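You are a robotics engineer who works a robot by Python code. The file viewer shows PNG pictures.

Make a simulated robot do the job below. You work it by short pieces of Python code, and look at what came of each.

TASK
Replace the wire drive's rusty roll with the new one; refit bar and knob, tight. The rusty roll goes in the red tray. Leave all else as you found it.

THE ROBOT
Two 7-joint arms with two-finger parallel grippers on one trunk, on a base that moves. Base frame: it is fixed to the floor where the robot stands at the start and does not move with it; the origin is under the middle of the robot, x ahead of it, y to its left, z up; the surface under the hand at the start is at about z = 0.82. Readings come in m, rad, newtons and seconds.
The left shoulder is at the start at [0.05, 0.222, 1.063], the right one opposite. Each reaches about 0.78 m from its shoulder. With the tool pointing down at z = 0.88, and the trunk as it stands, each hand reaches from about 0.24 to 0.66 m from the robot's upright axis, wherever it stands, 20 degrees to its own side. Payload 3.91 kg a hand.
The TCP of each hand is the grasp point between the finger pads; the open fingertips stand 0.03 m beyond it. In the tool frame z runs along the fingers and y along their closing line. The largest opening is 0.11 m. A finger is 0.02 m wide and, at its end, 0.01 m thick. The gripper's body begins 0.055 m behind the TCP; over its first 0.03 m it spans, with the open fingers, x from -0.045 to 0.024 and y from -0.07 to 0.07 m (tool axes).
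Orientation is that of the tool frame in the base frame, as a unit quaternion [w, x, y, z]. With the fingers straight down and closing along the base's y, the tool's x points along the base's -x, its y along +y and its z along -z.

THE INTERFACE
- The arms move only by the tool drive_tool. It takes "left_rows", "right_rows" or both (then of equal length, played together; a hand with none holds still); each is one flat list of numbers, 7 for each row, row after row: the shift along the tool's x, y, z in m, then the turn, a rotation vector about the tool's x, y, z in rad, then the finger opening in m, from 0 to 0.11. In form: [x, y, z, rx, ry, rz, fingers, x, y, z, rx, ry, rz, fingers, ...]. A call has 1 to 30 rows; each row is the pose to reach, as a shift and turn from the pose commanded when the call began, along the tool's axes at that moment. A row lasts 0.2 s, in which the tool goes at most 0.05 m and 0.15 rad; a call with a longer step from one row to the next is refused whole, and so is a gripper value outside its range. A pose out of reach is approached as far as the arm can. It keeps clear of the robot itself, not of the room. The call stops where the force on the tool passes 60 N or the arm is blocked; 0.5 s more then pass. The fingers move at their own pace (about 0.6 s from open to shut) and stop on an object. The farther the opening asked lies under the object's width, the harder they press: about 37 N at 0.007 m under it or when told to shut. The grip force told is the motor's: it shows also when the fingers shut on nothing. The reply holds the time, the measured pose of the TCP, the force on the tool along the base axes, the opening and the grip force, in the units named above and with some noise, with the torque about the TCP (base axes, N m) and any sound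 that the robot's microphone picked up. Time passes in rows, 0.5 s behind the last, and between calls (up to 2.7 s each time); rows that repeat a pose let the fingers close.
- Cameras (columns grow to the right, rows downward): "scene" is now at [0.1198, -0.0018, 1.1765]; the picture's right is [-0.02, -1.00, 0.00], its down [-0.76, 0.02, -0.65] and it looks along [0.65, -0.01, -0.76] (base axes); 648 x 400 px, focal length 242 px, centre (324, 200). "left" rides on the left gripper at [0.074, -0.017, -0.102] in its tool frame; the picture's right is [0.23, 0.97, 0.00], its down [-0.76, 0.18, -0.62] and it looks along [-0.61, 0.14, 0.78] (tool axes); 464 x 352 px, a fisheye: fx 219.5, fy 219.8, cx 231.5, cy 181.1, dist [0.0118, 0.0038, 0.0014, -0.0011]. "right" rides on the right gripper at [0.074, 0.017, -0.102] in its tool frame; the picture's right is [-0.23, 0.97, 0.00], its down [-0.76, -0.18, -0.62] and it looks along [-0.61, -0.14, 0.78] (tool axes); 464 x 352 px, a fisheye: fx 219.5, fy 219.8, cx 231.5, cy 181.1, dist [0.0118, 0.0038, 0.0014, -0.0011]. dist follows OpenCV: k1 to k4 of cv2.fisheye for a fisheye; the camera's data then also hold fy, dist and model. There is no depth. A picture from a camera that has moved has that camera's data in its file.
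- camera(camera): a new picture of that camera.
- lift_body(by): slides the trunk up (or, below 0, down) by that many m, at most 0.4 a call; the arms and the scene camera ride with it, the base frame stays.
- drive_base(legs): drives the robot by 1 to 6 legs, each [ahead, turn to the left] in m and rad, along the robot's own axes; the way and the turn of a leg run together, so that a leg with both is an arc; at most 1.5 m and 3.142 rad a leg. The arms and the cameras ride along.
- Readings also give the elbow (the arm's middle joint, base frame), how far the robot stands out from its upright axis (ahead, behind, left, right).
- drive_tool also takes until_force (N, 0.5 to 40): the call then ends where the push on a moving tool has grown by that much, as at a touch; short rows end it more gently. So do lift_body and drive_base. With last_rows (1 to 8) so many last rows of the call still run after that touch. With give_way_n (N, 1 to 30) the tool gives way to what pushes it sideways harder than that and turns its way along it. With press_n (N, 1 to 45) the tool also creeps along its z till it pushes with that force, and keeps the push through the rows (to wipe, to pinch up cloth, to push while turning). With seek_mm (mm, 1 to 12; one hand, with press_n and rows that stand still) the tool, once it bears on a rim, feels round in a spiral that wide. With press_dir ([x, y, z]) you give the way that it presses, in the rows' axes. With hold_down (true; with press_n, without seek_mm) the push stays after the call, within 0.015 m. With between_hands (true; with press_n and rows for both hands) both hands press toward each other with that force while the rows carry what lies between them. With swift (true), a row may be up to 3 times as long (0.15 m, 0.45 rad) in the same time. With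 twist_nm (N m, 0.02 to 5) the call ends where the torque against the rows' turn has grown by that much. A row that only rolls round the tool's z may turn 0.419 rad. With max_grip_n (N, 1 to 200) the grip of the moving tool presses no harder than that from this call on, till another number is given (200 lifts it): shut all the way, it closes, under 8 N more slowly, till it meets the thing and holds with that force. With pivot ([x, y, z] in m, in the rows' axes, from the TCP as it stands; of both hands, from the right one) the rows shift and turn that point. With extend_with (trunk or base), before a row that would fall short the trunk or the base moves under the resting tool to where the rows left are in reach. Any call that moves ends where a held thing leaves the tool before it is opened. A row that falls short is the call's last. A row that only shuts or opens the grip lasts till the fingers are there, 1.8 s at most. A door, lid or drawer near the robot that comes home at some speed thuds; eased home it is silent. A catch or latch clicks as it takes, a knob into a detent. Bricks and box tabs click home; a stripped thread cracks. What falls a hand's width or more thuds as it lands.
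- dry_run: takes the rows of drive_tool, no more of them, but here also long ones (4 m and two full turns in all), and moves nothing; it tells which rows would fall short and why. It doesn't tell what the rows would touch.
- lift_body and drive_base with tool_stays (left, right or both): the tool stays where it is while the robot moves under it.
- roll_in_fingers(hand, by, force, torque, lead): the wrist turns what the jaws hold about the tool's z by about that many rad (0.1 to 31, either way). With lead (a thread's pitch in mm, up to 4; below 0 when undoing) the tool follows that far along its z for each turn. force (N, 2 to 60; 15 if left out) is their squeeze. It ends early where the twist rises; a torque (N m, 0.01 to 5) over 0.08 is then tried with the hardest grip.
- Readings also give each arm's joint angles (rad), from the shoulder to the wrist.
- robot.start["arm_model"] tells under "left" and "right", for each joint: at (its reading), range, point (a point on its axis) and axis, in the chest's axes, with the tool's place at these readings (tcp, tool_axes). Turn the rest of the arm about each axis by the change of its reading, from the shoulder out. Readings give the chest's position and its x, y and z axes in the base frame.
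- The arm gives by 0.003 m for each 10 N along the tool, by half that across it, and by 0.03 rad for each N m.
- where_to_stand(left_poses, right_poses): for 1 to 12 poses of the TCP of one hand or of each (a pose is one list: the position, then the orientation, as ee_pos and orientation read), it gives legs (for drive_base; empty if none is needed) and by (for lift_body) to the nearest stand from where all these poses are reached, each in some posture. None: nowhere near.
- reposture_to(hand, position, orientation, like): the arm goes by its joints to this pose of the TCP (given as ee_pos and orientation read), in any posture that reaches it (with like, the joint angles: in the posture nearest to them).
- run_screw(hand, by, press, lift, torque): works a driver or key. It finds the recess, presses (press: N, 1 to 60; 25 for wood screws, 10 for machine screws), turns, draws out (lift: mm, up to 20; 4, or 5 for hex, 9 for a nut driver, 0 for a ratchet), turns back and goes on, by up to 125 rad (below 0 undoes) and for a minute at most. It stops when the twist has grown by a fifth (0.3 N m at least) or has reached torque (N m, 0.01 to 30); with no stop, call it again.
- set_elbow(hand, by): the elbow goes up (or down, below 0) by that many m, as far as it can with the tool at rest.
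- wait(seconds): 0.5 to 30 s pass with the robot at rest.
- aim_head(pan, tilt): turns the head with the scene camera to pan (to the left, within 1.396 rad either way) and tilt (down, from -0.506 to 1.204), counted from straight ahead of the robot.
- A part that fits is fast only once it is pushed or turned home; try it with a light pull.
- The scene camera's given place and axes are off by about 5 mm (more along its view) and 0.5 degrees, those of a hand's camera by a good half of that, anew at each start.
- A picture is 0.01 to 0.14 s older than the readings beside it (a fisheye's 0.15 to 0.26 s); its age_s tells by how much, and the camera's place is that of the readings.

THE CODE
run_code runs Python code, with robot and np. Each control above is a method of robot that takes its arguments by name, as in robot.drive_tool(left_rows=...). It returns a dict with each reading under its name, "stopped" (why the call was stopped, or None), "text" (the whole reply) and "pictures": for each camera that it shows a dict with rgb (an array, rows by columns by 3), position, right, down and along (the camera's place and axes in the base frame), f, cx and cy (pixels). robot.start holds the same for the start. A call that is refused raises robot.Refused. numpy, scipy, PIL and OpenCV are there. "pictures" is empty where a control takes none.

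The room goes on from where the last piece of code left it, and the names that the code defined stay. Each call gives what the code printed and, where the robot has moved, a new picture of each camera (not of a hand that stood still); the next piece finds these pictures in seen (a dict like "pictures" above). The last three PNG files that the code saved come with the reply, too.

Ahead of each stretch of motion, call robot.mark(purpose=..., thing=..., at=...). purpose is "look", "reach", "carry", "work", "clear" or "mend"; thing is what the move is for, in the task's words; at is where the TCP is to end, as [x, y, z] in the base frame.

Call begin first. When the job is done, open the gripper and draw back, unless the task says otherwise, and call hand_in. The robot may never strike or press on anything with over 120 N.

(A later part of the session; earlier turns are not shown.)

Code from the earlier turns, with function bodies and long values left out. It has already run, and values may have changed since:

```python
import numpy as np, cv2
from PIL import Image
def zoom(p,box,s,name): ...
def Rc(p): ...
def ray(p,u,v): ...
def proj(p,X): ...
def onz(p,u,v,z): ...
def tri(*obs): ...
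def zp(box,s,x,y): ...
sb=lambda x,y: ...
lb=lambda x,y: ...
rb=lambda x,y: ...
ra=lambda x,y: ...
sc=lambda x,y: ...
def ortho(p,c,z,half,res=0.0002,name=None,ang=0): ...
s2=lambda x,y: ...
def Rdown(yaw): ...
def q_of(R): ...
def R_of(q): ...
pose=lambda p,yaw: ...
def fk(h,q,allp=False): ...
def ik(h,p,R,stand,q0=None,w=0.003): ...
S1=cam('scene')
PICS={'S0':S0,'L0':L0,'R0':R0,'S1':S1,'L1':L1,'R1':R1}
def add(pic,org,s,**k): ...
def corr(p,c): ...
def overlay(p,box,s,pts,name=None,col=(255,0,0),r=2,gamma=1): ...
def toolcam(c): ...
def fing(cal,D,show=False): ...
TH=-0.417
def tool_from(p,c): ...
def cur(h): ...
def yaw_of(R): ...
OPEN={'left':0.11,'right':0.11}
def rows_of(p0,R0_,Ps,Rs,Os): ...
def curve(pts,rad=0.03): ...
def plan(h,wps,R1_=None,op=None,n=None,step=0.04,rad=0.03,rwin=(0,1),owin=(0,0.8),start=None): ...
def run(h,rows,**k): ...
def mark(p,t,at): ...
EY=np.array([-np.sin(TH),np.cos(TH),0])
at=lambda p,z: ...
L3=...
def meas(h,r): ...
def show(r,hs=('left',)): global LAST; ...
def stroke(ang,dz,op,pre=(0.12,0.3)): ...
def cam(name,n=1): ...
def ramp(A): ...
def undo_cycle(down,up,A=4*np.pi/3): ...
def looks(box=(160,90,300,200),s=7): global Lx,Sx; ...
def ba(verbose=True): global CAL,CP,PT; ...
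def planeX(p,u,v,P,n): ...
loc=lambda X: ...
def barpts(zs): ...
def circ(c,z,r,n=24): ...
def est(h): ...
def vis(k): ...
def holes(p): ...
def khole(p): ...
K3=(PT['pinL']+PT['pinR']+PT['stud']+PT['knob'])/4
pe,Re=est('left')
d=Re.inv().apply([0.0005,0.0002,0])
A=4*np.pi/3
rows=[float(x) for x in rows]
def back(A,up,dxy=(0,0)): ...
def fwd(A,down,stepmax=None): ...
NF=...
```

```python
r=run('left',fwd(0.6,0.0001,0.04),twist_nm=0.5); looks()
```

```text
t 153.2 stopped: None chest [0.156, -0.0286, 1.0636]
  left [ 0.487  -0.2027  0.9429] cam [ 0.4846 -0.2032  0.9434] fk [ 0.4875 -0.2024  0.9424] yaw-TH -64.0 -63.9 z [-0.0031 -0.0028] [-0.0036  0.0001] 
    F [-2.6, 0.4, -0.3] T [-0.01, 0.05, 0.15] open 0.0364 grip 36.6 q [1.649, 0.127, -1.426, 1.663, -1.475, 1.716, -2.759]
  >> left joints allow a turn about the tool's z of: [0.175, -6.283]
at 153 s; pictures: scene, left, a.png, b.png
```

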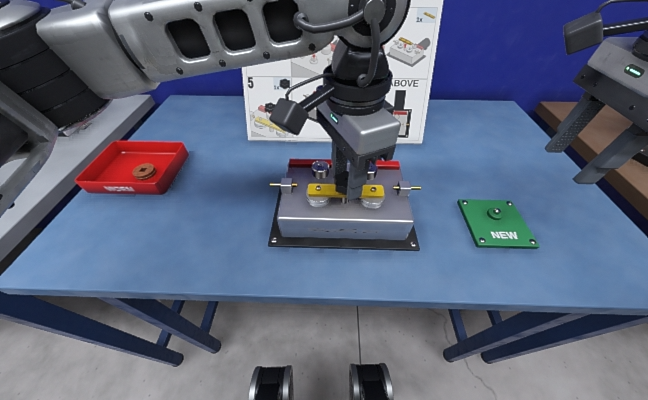

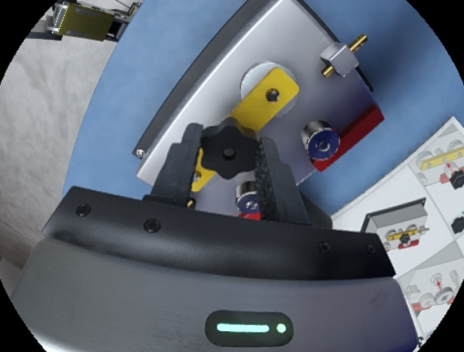

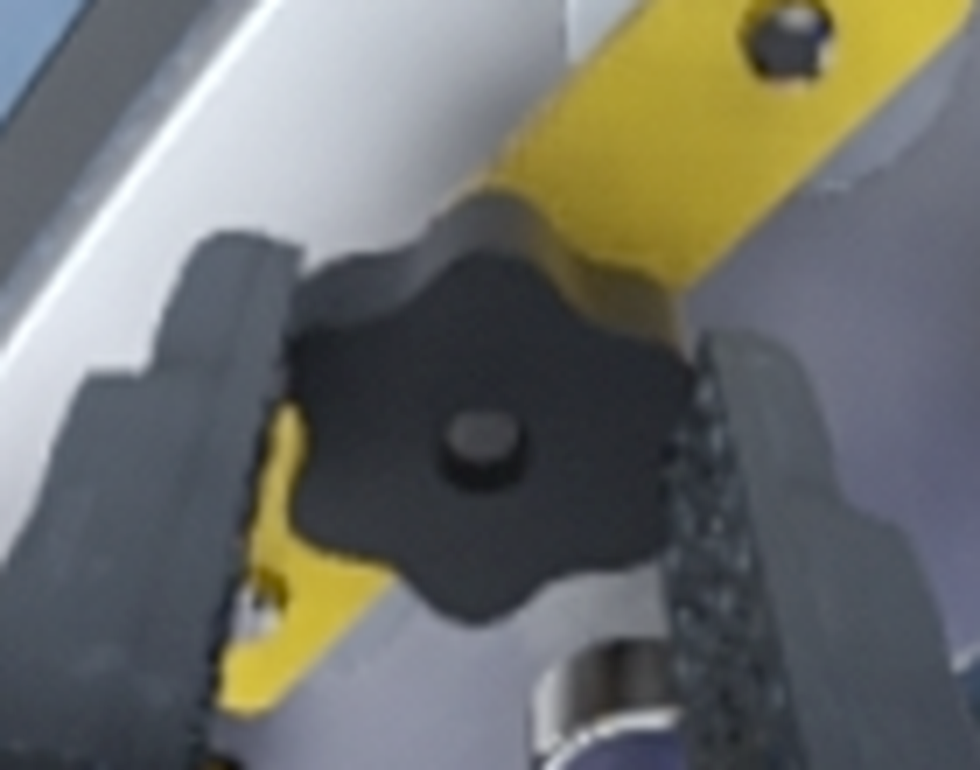

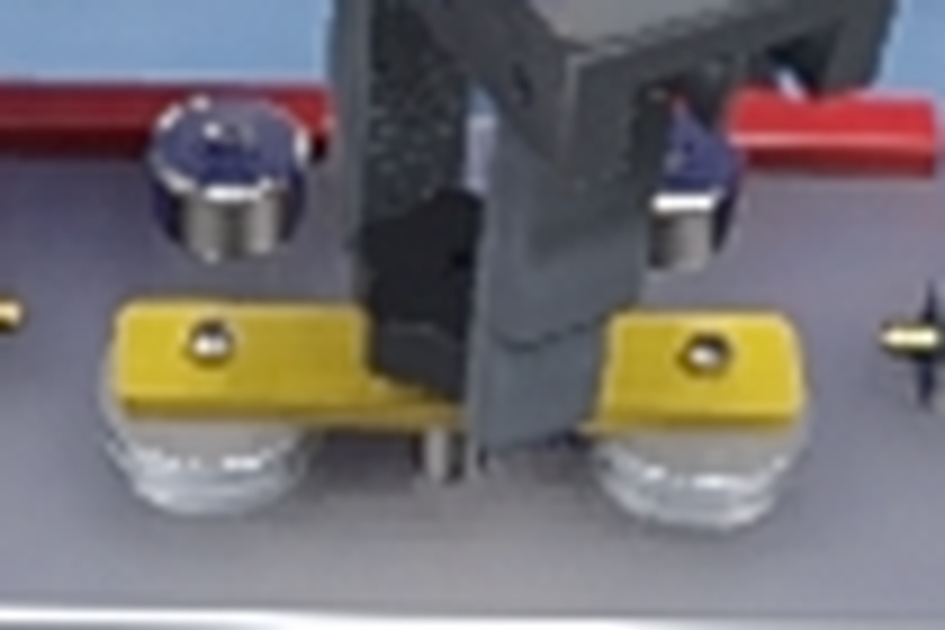

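```python
L21=cam('left'); PICS['L21']=L21
def kview(p): 
    im=ortho(corr(p,CAL['L']),K3,0.928,0.035,0.000125,ang=TH); return (255*(im/255.)**0.7).astype(np.uint8)
Image.fromarray(np.hstack([kview(L3),kview(L21)])).save('a.png')
print(r['text'])
```

```text
time: 153.2
left_ee_pos: [0.487, -0.2027, 0.9429]
left_orientation: [-0.001, 0.693, 0.721, -0.001]
left_wrist_force: [-2.6, 0.4, -0.3]
left_wrist_torque: [-0.01, 0.05, 0.15]
left_opening: 0.0364
left_grip_force: 36.6
left_joint angles: [1.649, 0.127, -1.426, 1.663, -1.475, 1.716, -2.759]
left_elbow: [0.5642, 0.0722, 1.0889]
right_ee_pos: [0.3692, -0.4677, 0.9925]
right_orientation: [-0.001, 0.838, 0.545, -0.002]
right_wrist_force: [0.0, 0.1, 0.1]
right_wrist_torque: [-0.02, -0.02, -0.03]
right_opening: 0.0519
right_grip_force: 0.1
right_joint angles: [1.972, 1.304, -1.609, 2.007, -1.321, 1.845, -0.784]
right_elbow: [0.108, -0.5513, 1.099]
left joints allow a turn about the tool's z of: [0.175, -6.283]
trunk travel left (down, up): [-0.304, 0.178]
robot x, y, heading: [0.1538, -0.0291, -0.368]
stands out: [0.433, 0.293, 0.293, 0.567]
chest position: [0.156, -0.0286, 1.0636]
chest axes: [[0.9337, -0.358, 0.0003], [0.358, 0.9337, 0.0001], [-0.0003, 0.0, 1.0]]
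head pan, tilt: [-0.021, 0.862]
at 153 s; pictures: a.png
```

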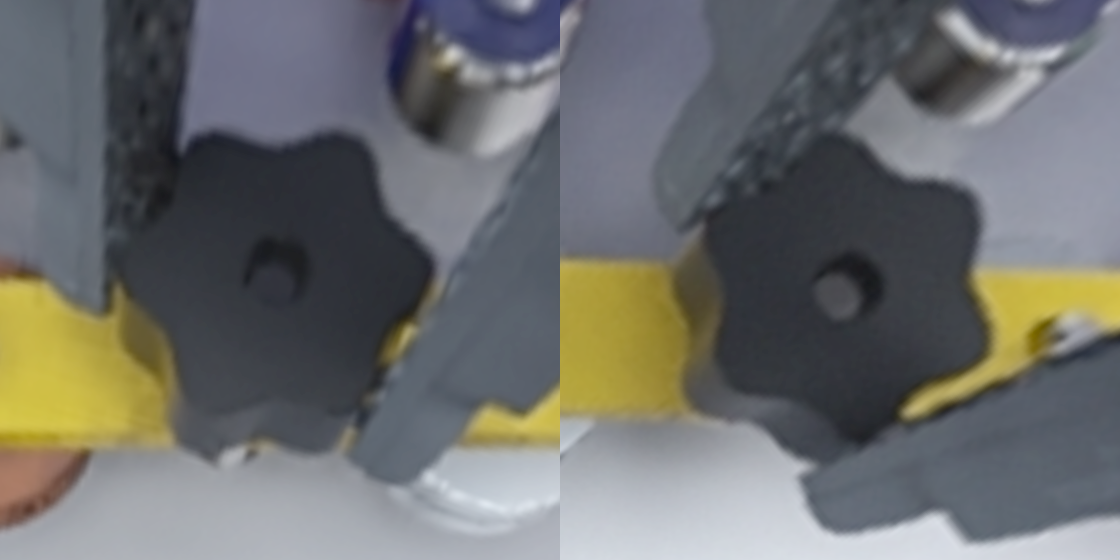

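```python
r=run('left',back(np.radians(129),0,(-0.0003,0))); L22=cam('left')
r=run('left',fwd(1.2,0.0002,0.06),twist_nm=0.3); L23=cam('left')
Image.fromarray(np.hstack([kview(L22),kview(L23)])).save('a.png')
```

```text
t 156.5 stopped: None chest [0.155, -0.0272, 1.0612]
  left [ 0.487  -0.203   0.9434] cam [ 0.4861 -0.2036  0.943 ] fk [ 0.4869 -0.2028  0.9439] yaw-TH 64.9 64.8 z [-0.0038 -0.0018] [-0.0039 -0.0013] 
    F [-2.2, 0.9, -0.6] T [0.11, 0.05, -0.02] open 0.0368 grip 37.1 q [1.735, 0.134, -1.513, 1.662, -1.398, 1.632, -0.524]
  >> left joints allow a turn about the tool's z of: [2.443, -4.189]
t 157.3 stopped: stopped in row 2 (left hand): the torque grew by the amount asked; the commanded pose is now the measured one chest [0.1553, -0.0273, 1.0612]
  left [ 0.487  -0.2029  0.9434] cam [ 0.4869 -0.2033  0.9443] fk [ 0.4864 -0.2026  0.9437] yaw-TH 63.2 63.1 z [-0.0006 -0.0017] [-0.0024 -0.0012] 
    F [-0.6, 0.2, 0.5] T [0.0, 0.07, -0.36] open 0.0368 grip 36.8 q [1.733, 0.134, -1.511, 1.665, -1.401, 1.634, -0.55]
  >> left joints allow a turn about the tool's z of: [2.443, -4.189]
  >> stopped in row 2 (left hand): the torque grew by the amount asked; the commanded pose is now the measured one
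at 157 s; pictures: scene, left, a.png
```

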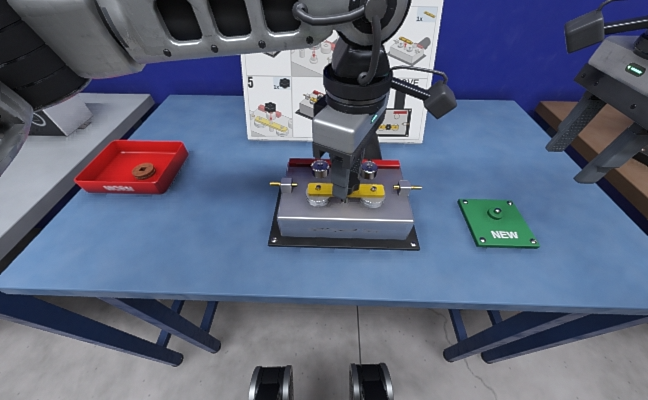

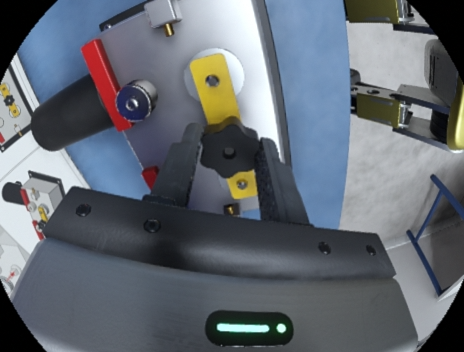

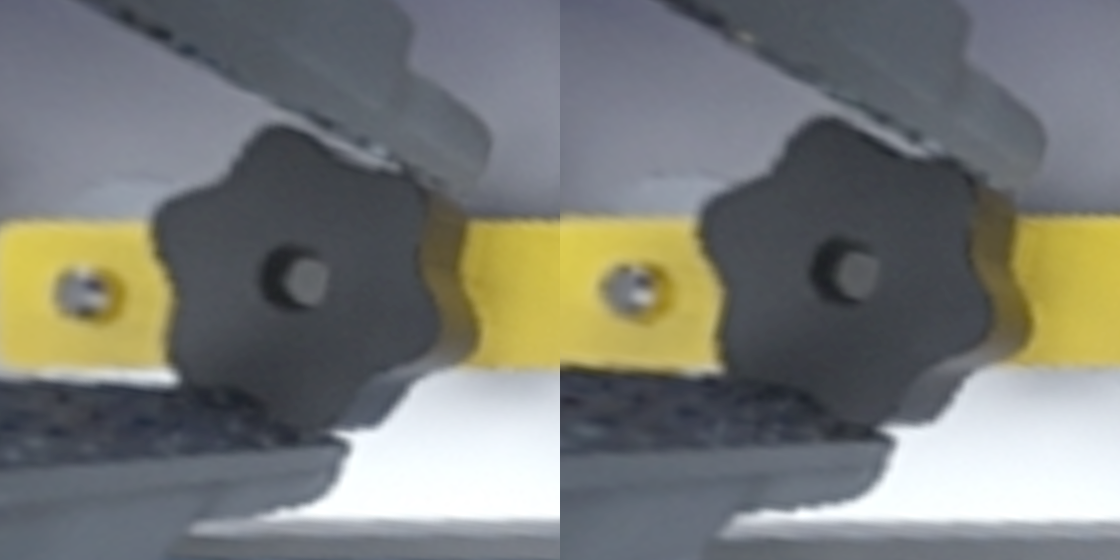

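```python
PICS['L23']=L23
overlay(corr(L21,CAL['L']),(80,0,400,230),4,[],'a.png',gamma=0.75);
overlay(corr(L23,CAL['L']),(80,0,400,230),4,[],'b.png',gamma=0.75);
```

```text
at 157 s; pictures: a.png, b.png
```

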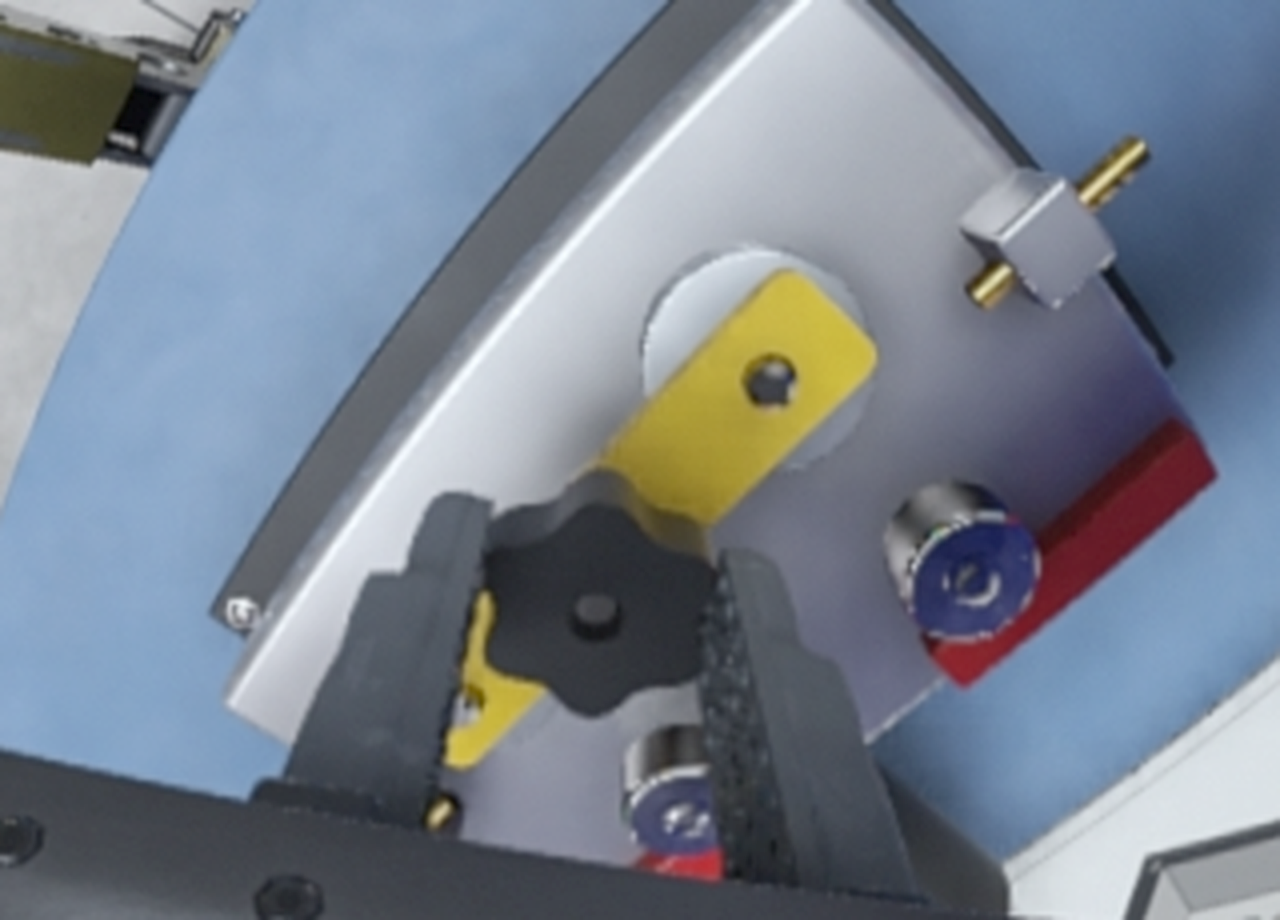

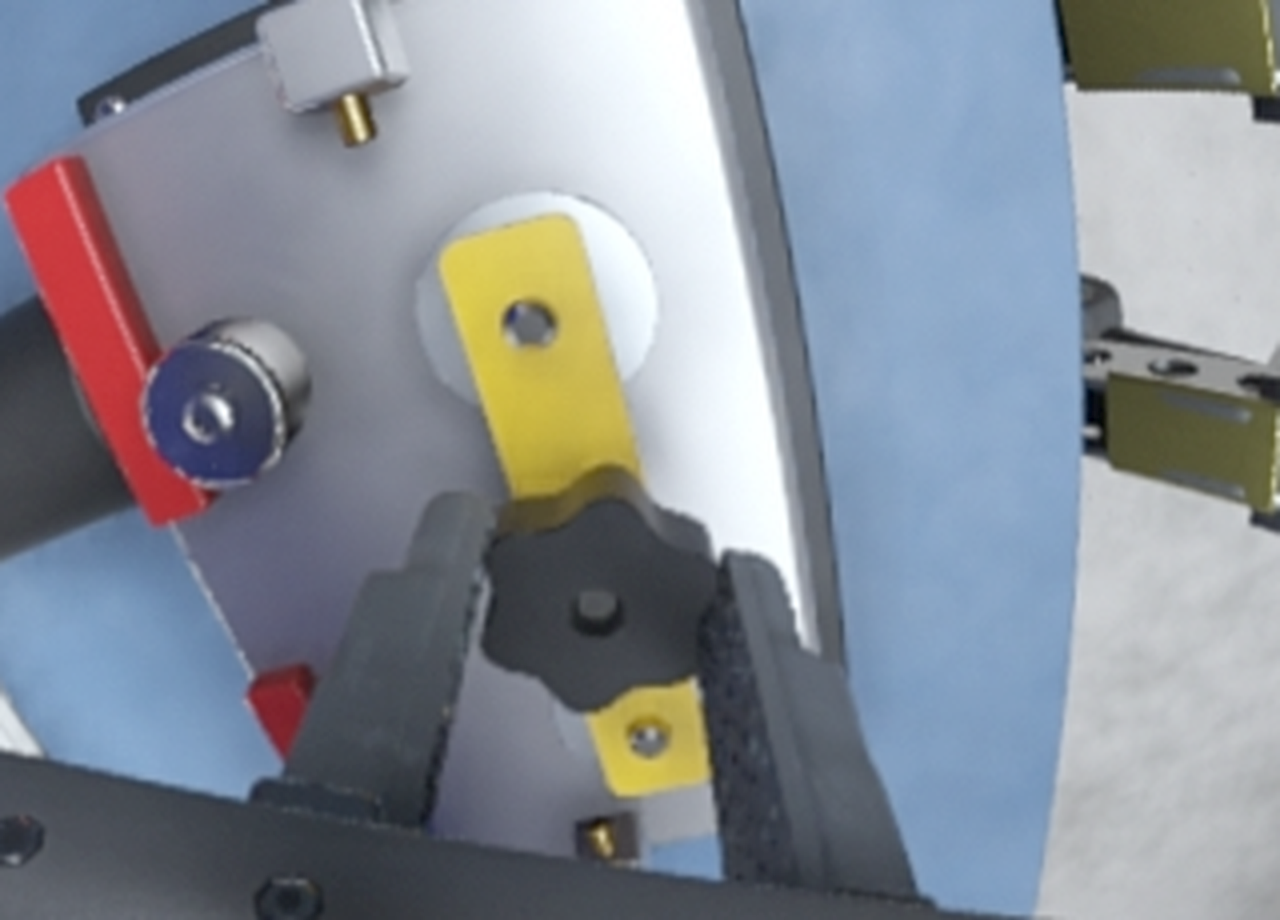

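```python
add('L21',(80,0),4,pinL=(770,383),idL=(973,581),idR=(685,820),sFR=(241,613),tFR=(228,703),tubeL=(1141,147),knob2=(595,617))
add('L23',(80,0),4,pinR=(529,326),pinL=(648,739),idR=(210,414),knob2=(597,613))
ba(False); print(PT['knob'],PT['knob2'])
if abs(PT['knob'][2]-PT['knob2'][2])<0.0009:
    r=run('left',[0,0,0,0,0,0.04,0.0, 0,0,0,0,0,0.08,0.0, 0,0,0,0,0,0.11,0.0]); L24=cam('left')
    END=at(K3+0.2*EY,1.02)
    mark('clear','knob',END)
    p0,_=est('left'); OPEN['left']=0.056
    rows=[0,0,0,0,0,0,0.056]+plan('left',[at(p0,1.01),END],None,0.056,rad=0.035,start=est('left'))
    r=run('left',rows)
    S25=cam('scene'); L25=cam('left')
    Image.fromarray(np.hstack([kview(L23),kview(L24)])).save('a.png')
    Image.fromarray(np.vstack([overlay(p,(265,150,430,225),7,[]) for p in (S1,S25)])).save('b.png')
    zoom(S25,(0,0,648,400),2,'c.png')
```

```text
[ 0.4858 -0.2026  0.9284] [ 0.4858 -0.2024  0.9275]
at 157 s; pictures: none, as the robot has not moved
```

```python
r=run('left',[0,0,0,0,0,0.04,0.0, 0,0,0,0,0,0.08,0.0, 0,0,0,0,0,0.11,0.0]); L24=cam('left')
END=at(K3+0.2*EY,1.02)
mark('clear','knob',END)
p0,_=est('left'); OPEN['left']=0.056
rows=[0,0,0,0,0,0,0.056]+plan('left',[at(p0,1.01),END],None,0.056,rad=0.035,start=est('left'))
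r=run('left',rows)
S25=cam('scene'); L25=cam('left')
Image.fromarray(np.hstack([kview(L23),kview(L24)])).save('a.png')
Image.fromarray(np.vstack([overlay(p,(265,150,430,225),7,[]) for p in (S1,S25)])).save('b.png')
zoom(S25,(0,0,648,400),2,'c.png')
```

```text
t 158.2 stopped: None chest [0.1552, -0.0273, 1.0612]
  left [ 0.4872 -0.2027  0.9434] cam [ 0.4863 -0.2027  0.9441] fk [ 0.4872 -0.2027  0.9444] yaw-TH 58.1 58.1 z [-0.0026 -0.0016] [-0.0011 -0.0018] 
    F [0.0, -0.6, 0.4] T [0.01, 0.02, 0.15] open 0.036 grip 37.0 q [1.73, 0.134, -1.506, 1.663, -1.405, 1.639, -0.639]
  >> left joints allow a turn about the tool's z of: [2.269, -4.363]
t 160.9 stopped: None chest [0.1552, -0.0273, 1.0613]
  left [ 0.5651 -0.0213  1.0175] cam [ 0.5665 -0.0202  1.0195] fk [ 0.5668 -0.0202  1.0184] yaw-TH 57.5 57.4 z [-0.0029 -0.0036] [-0.0024 -0.0037] 
    F [0.0, -0.7, -0.6] T [-0.03, 0.0, -0.03] open 0.056 grip 0.1 q [1.854, 0.749, -1.41, 1.922, -1.243, 1.82, -0.958]
  >> left joints allow a turn about the tool's z of: [2.094, -4.363]
at 161 s; pictures: scene, left, a.png, b.png, c.png
```

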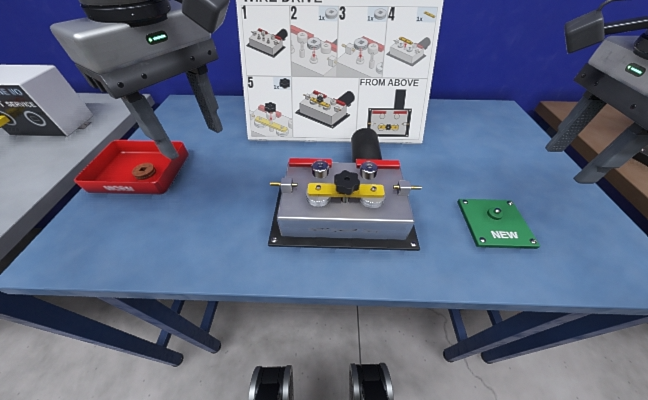

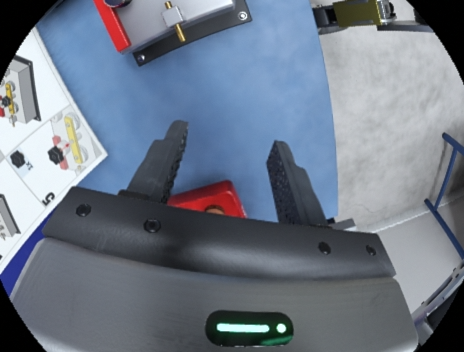

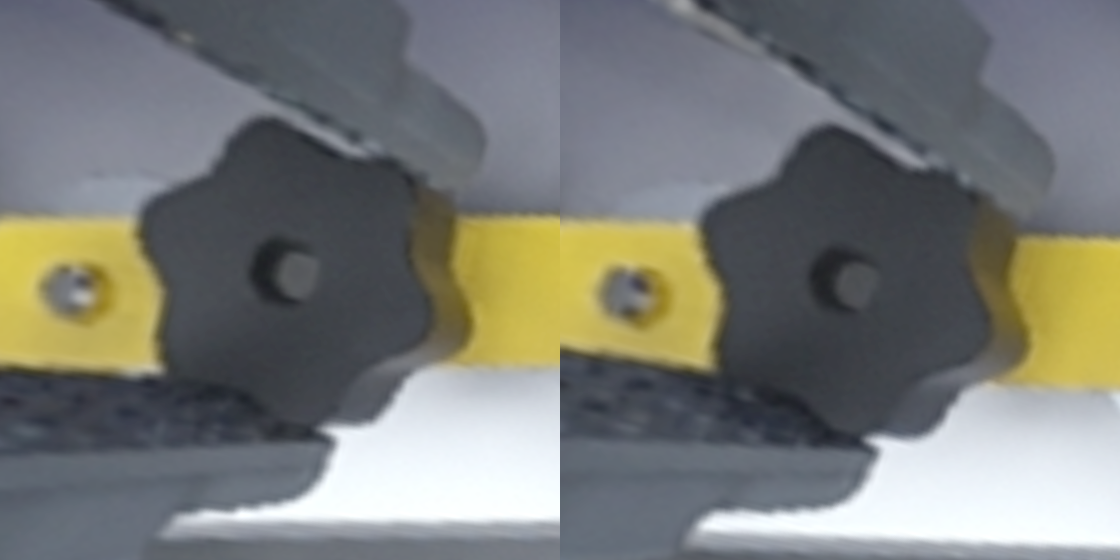

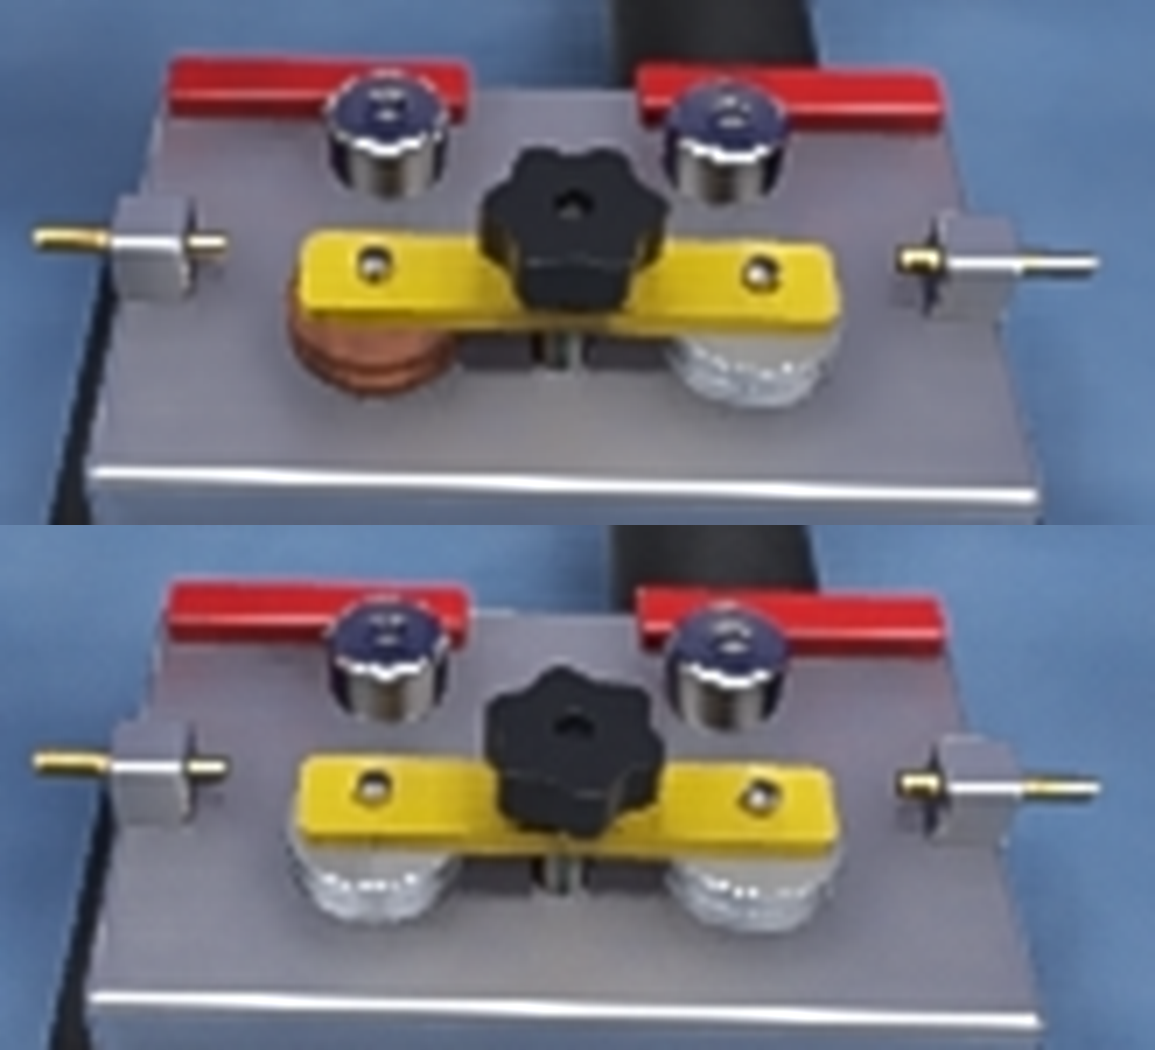

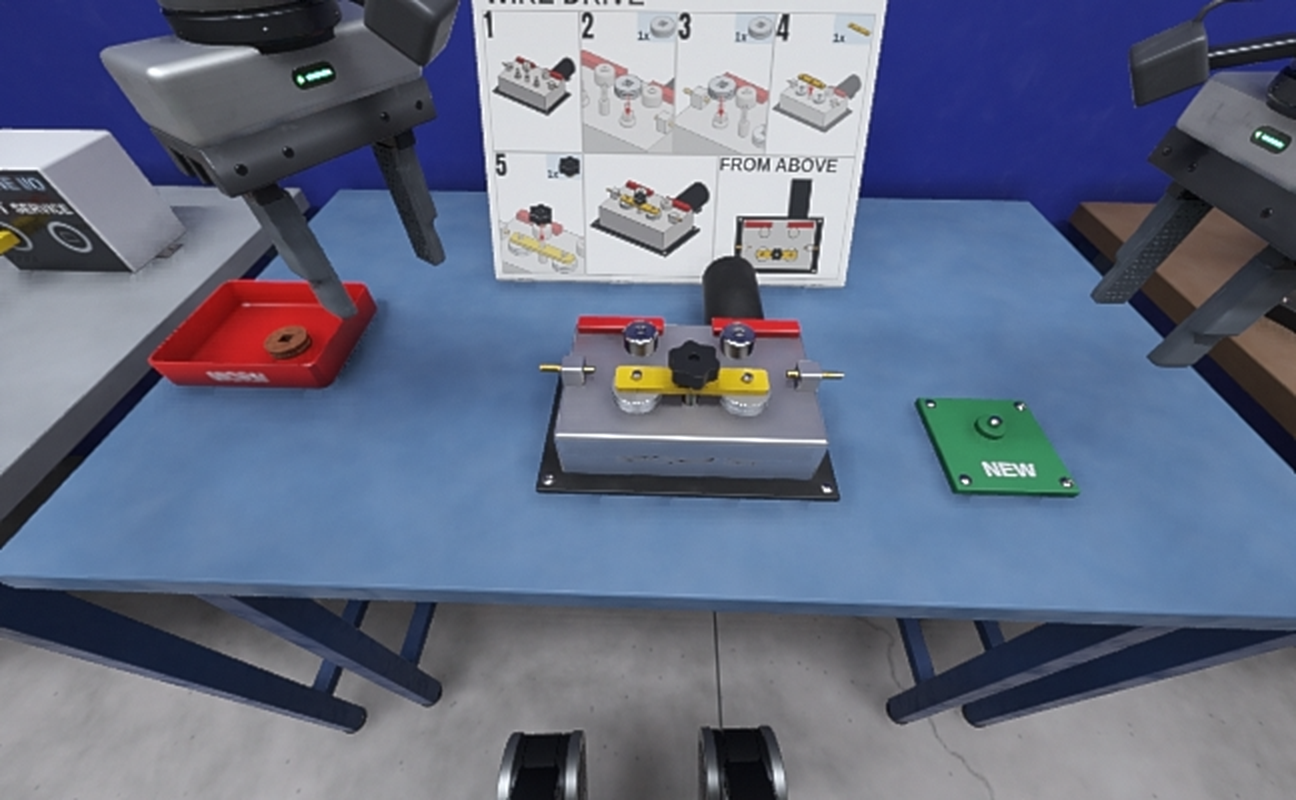

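Request:
hand_in()

```text
Handed in.
```

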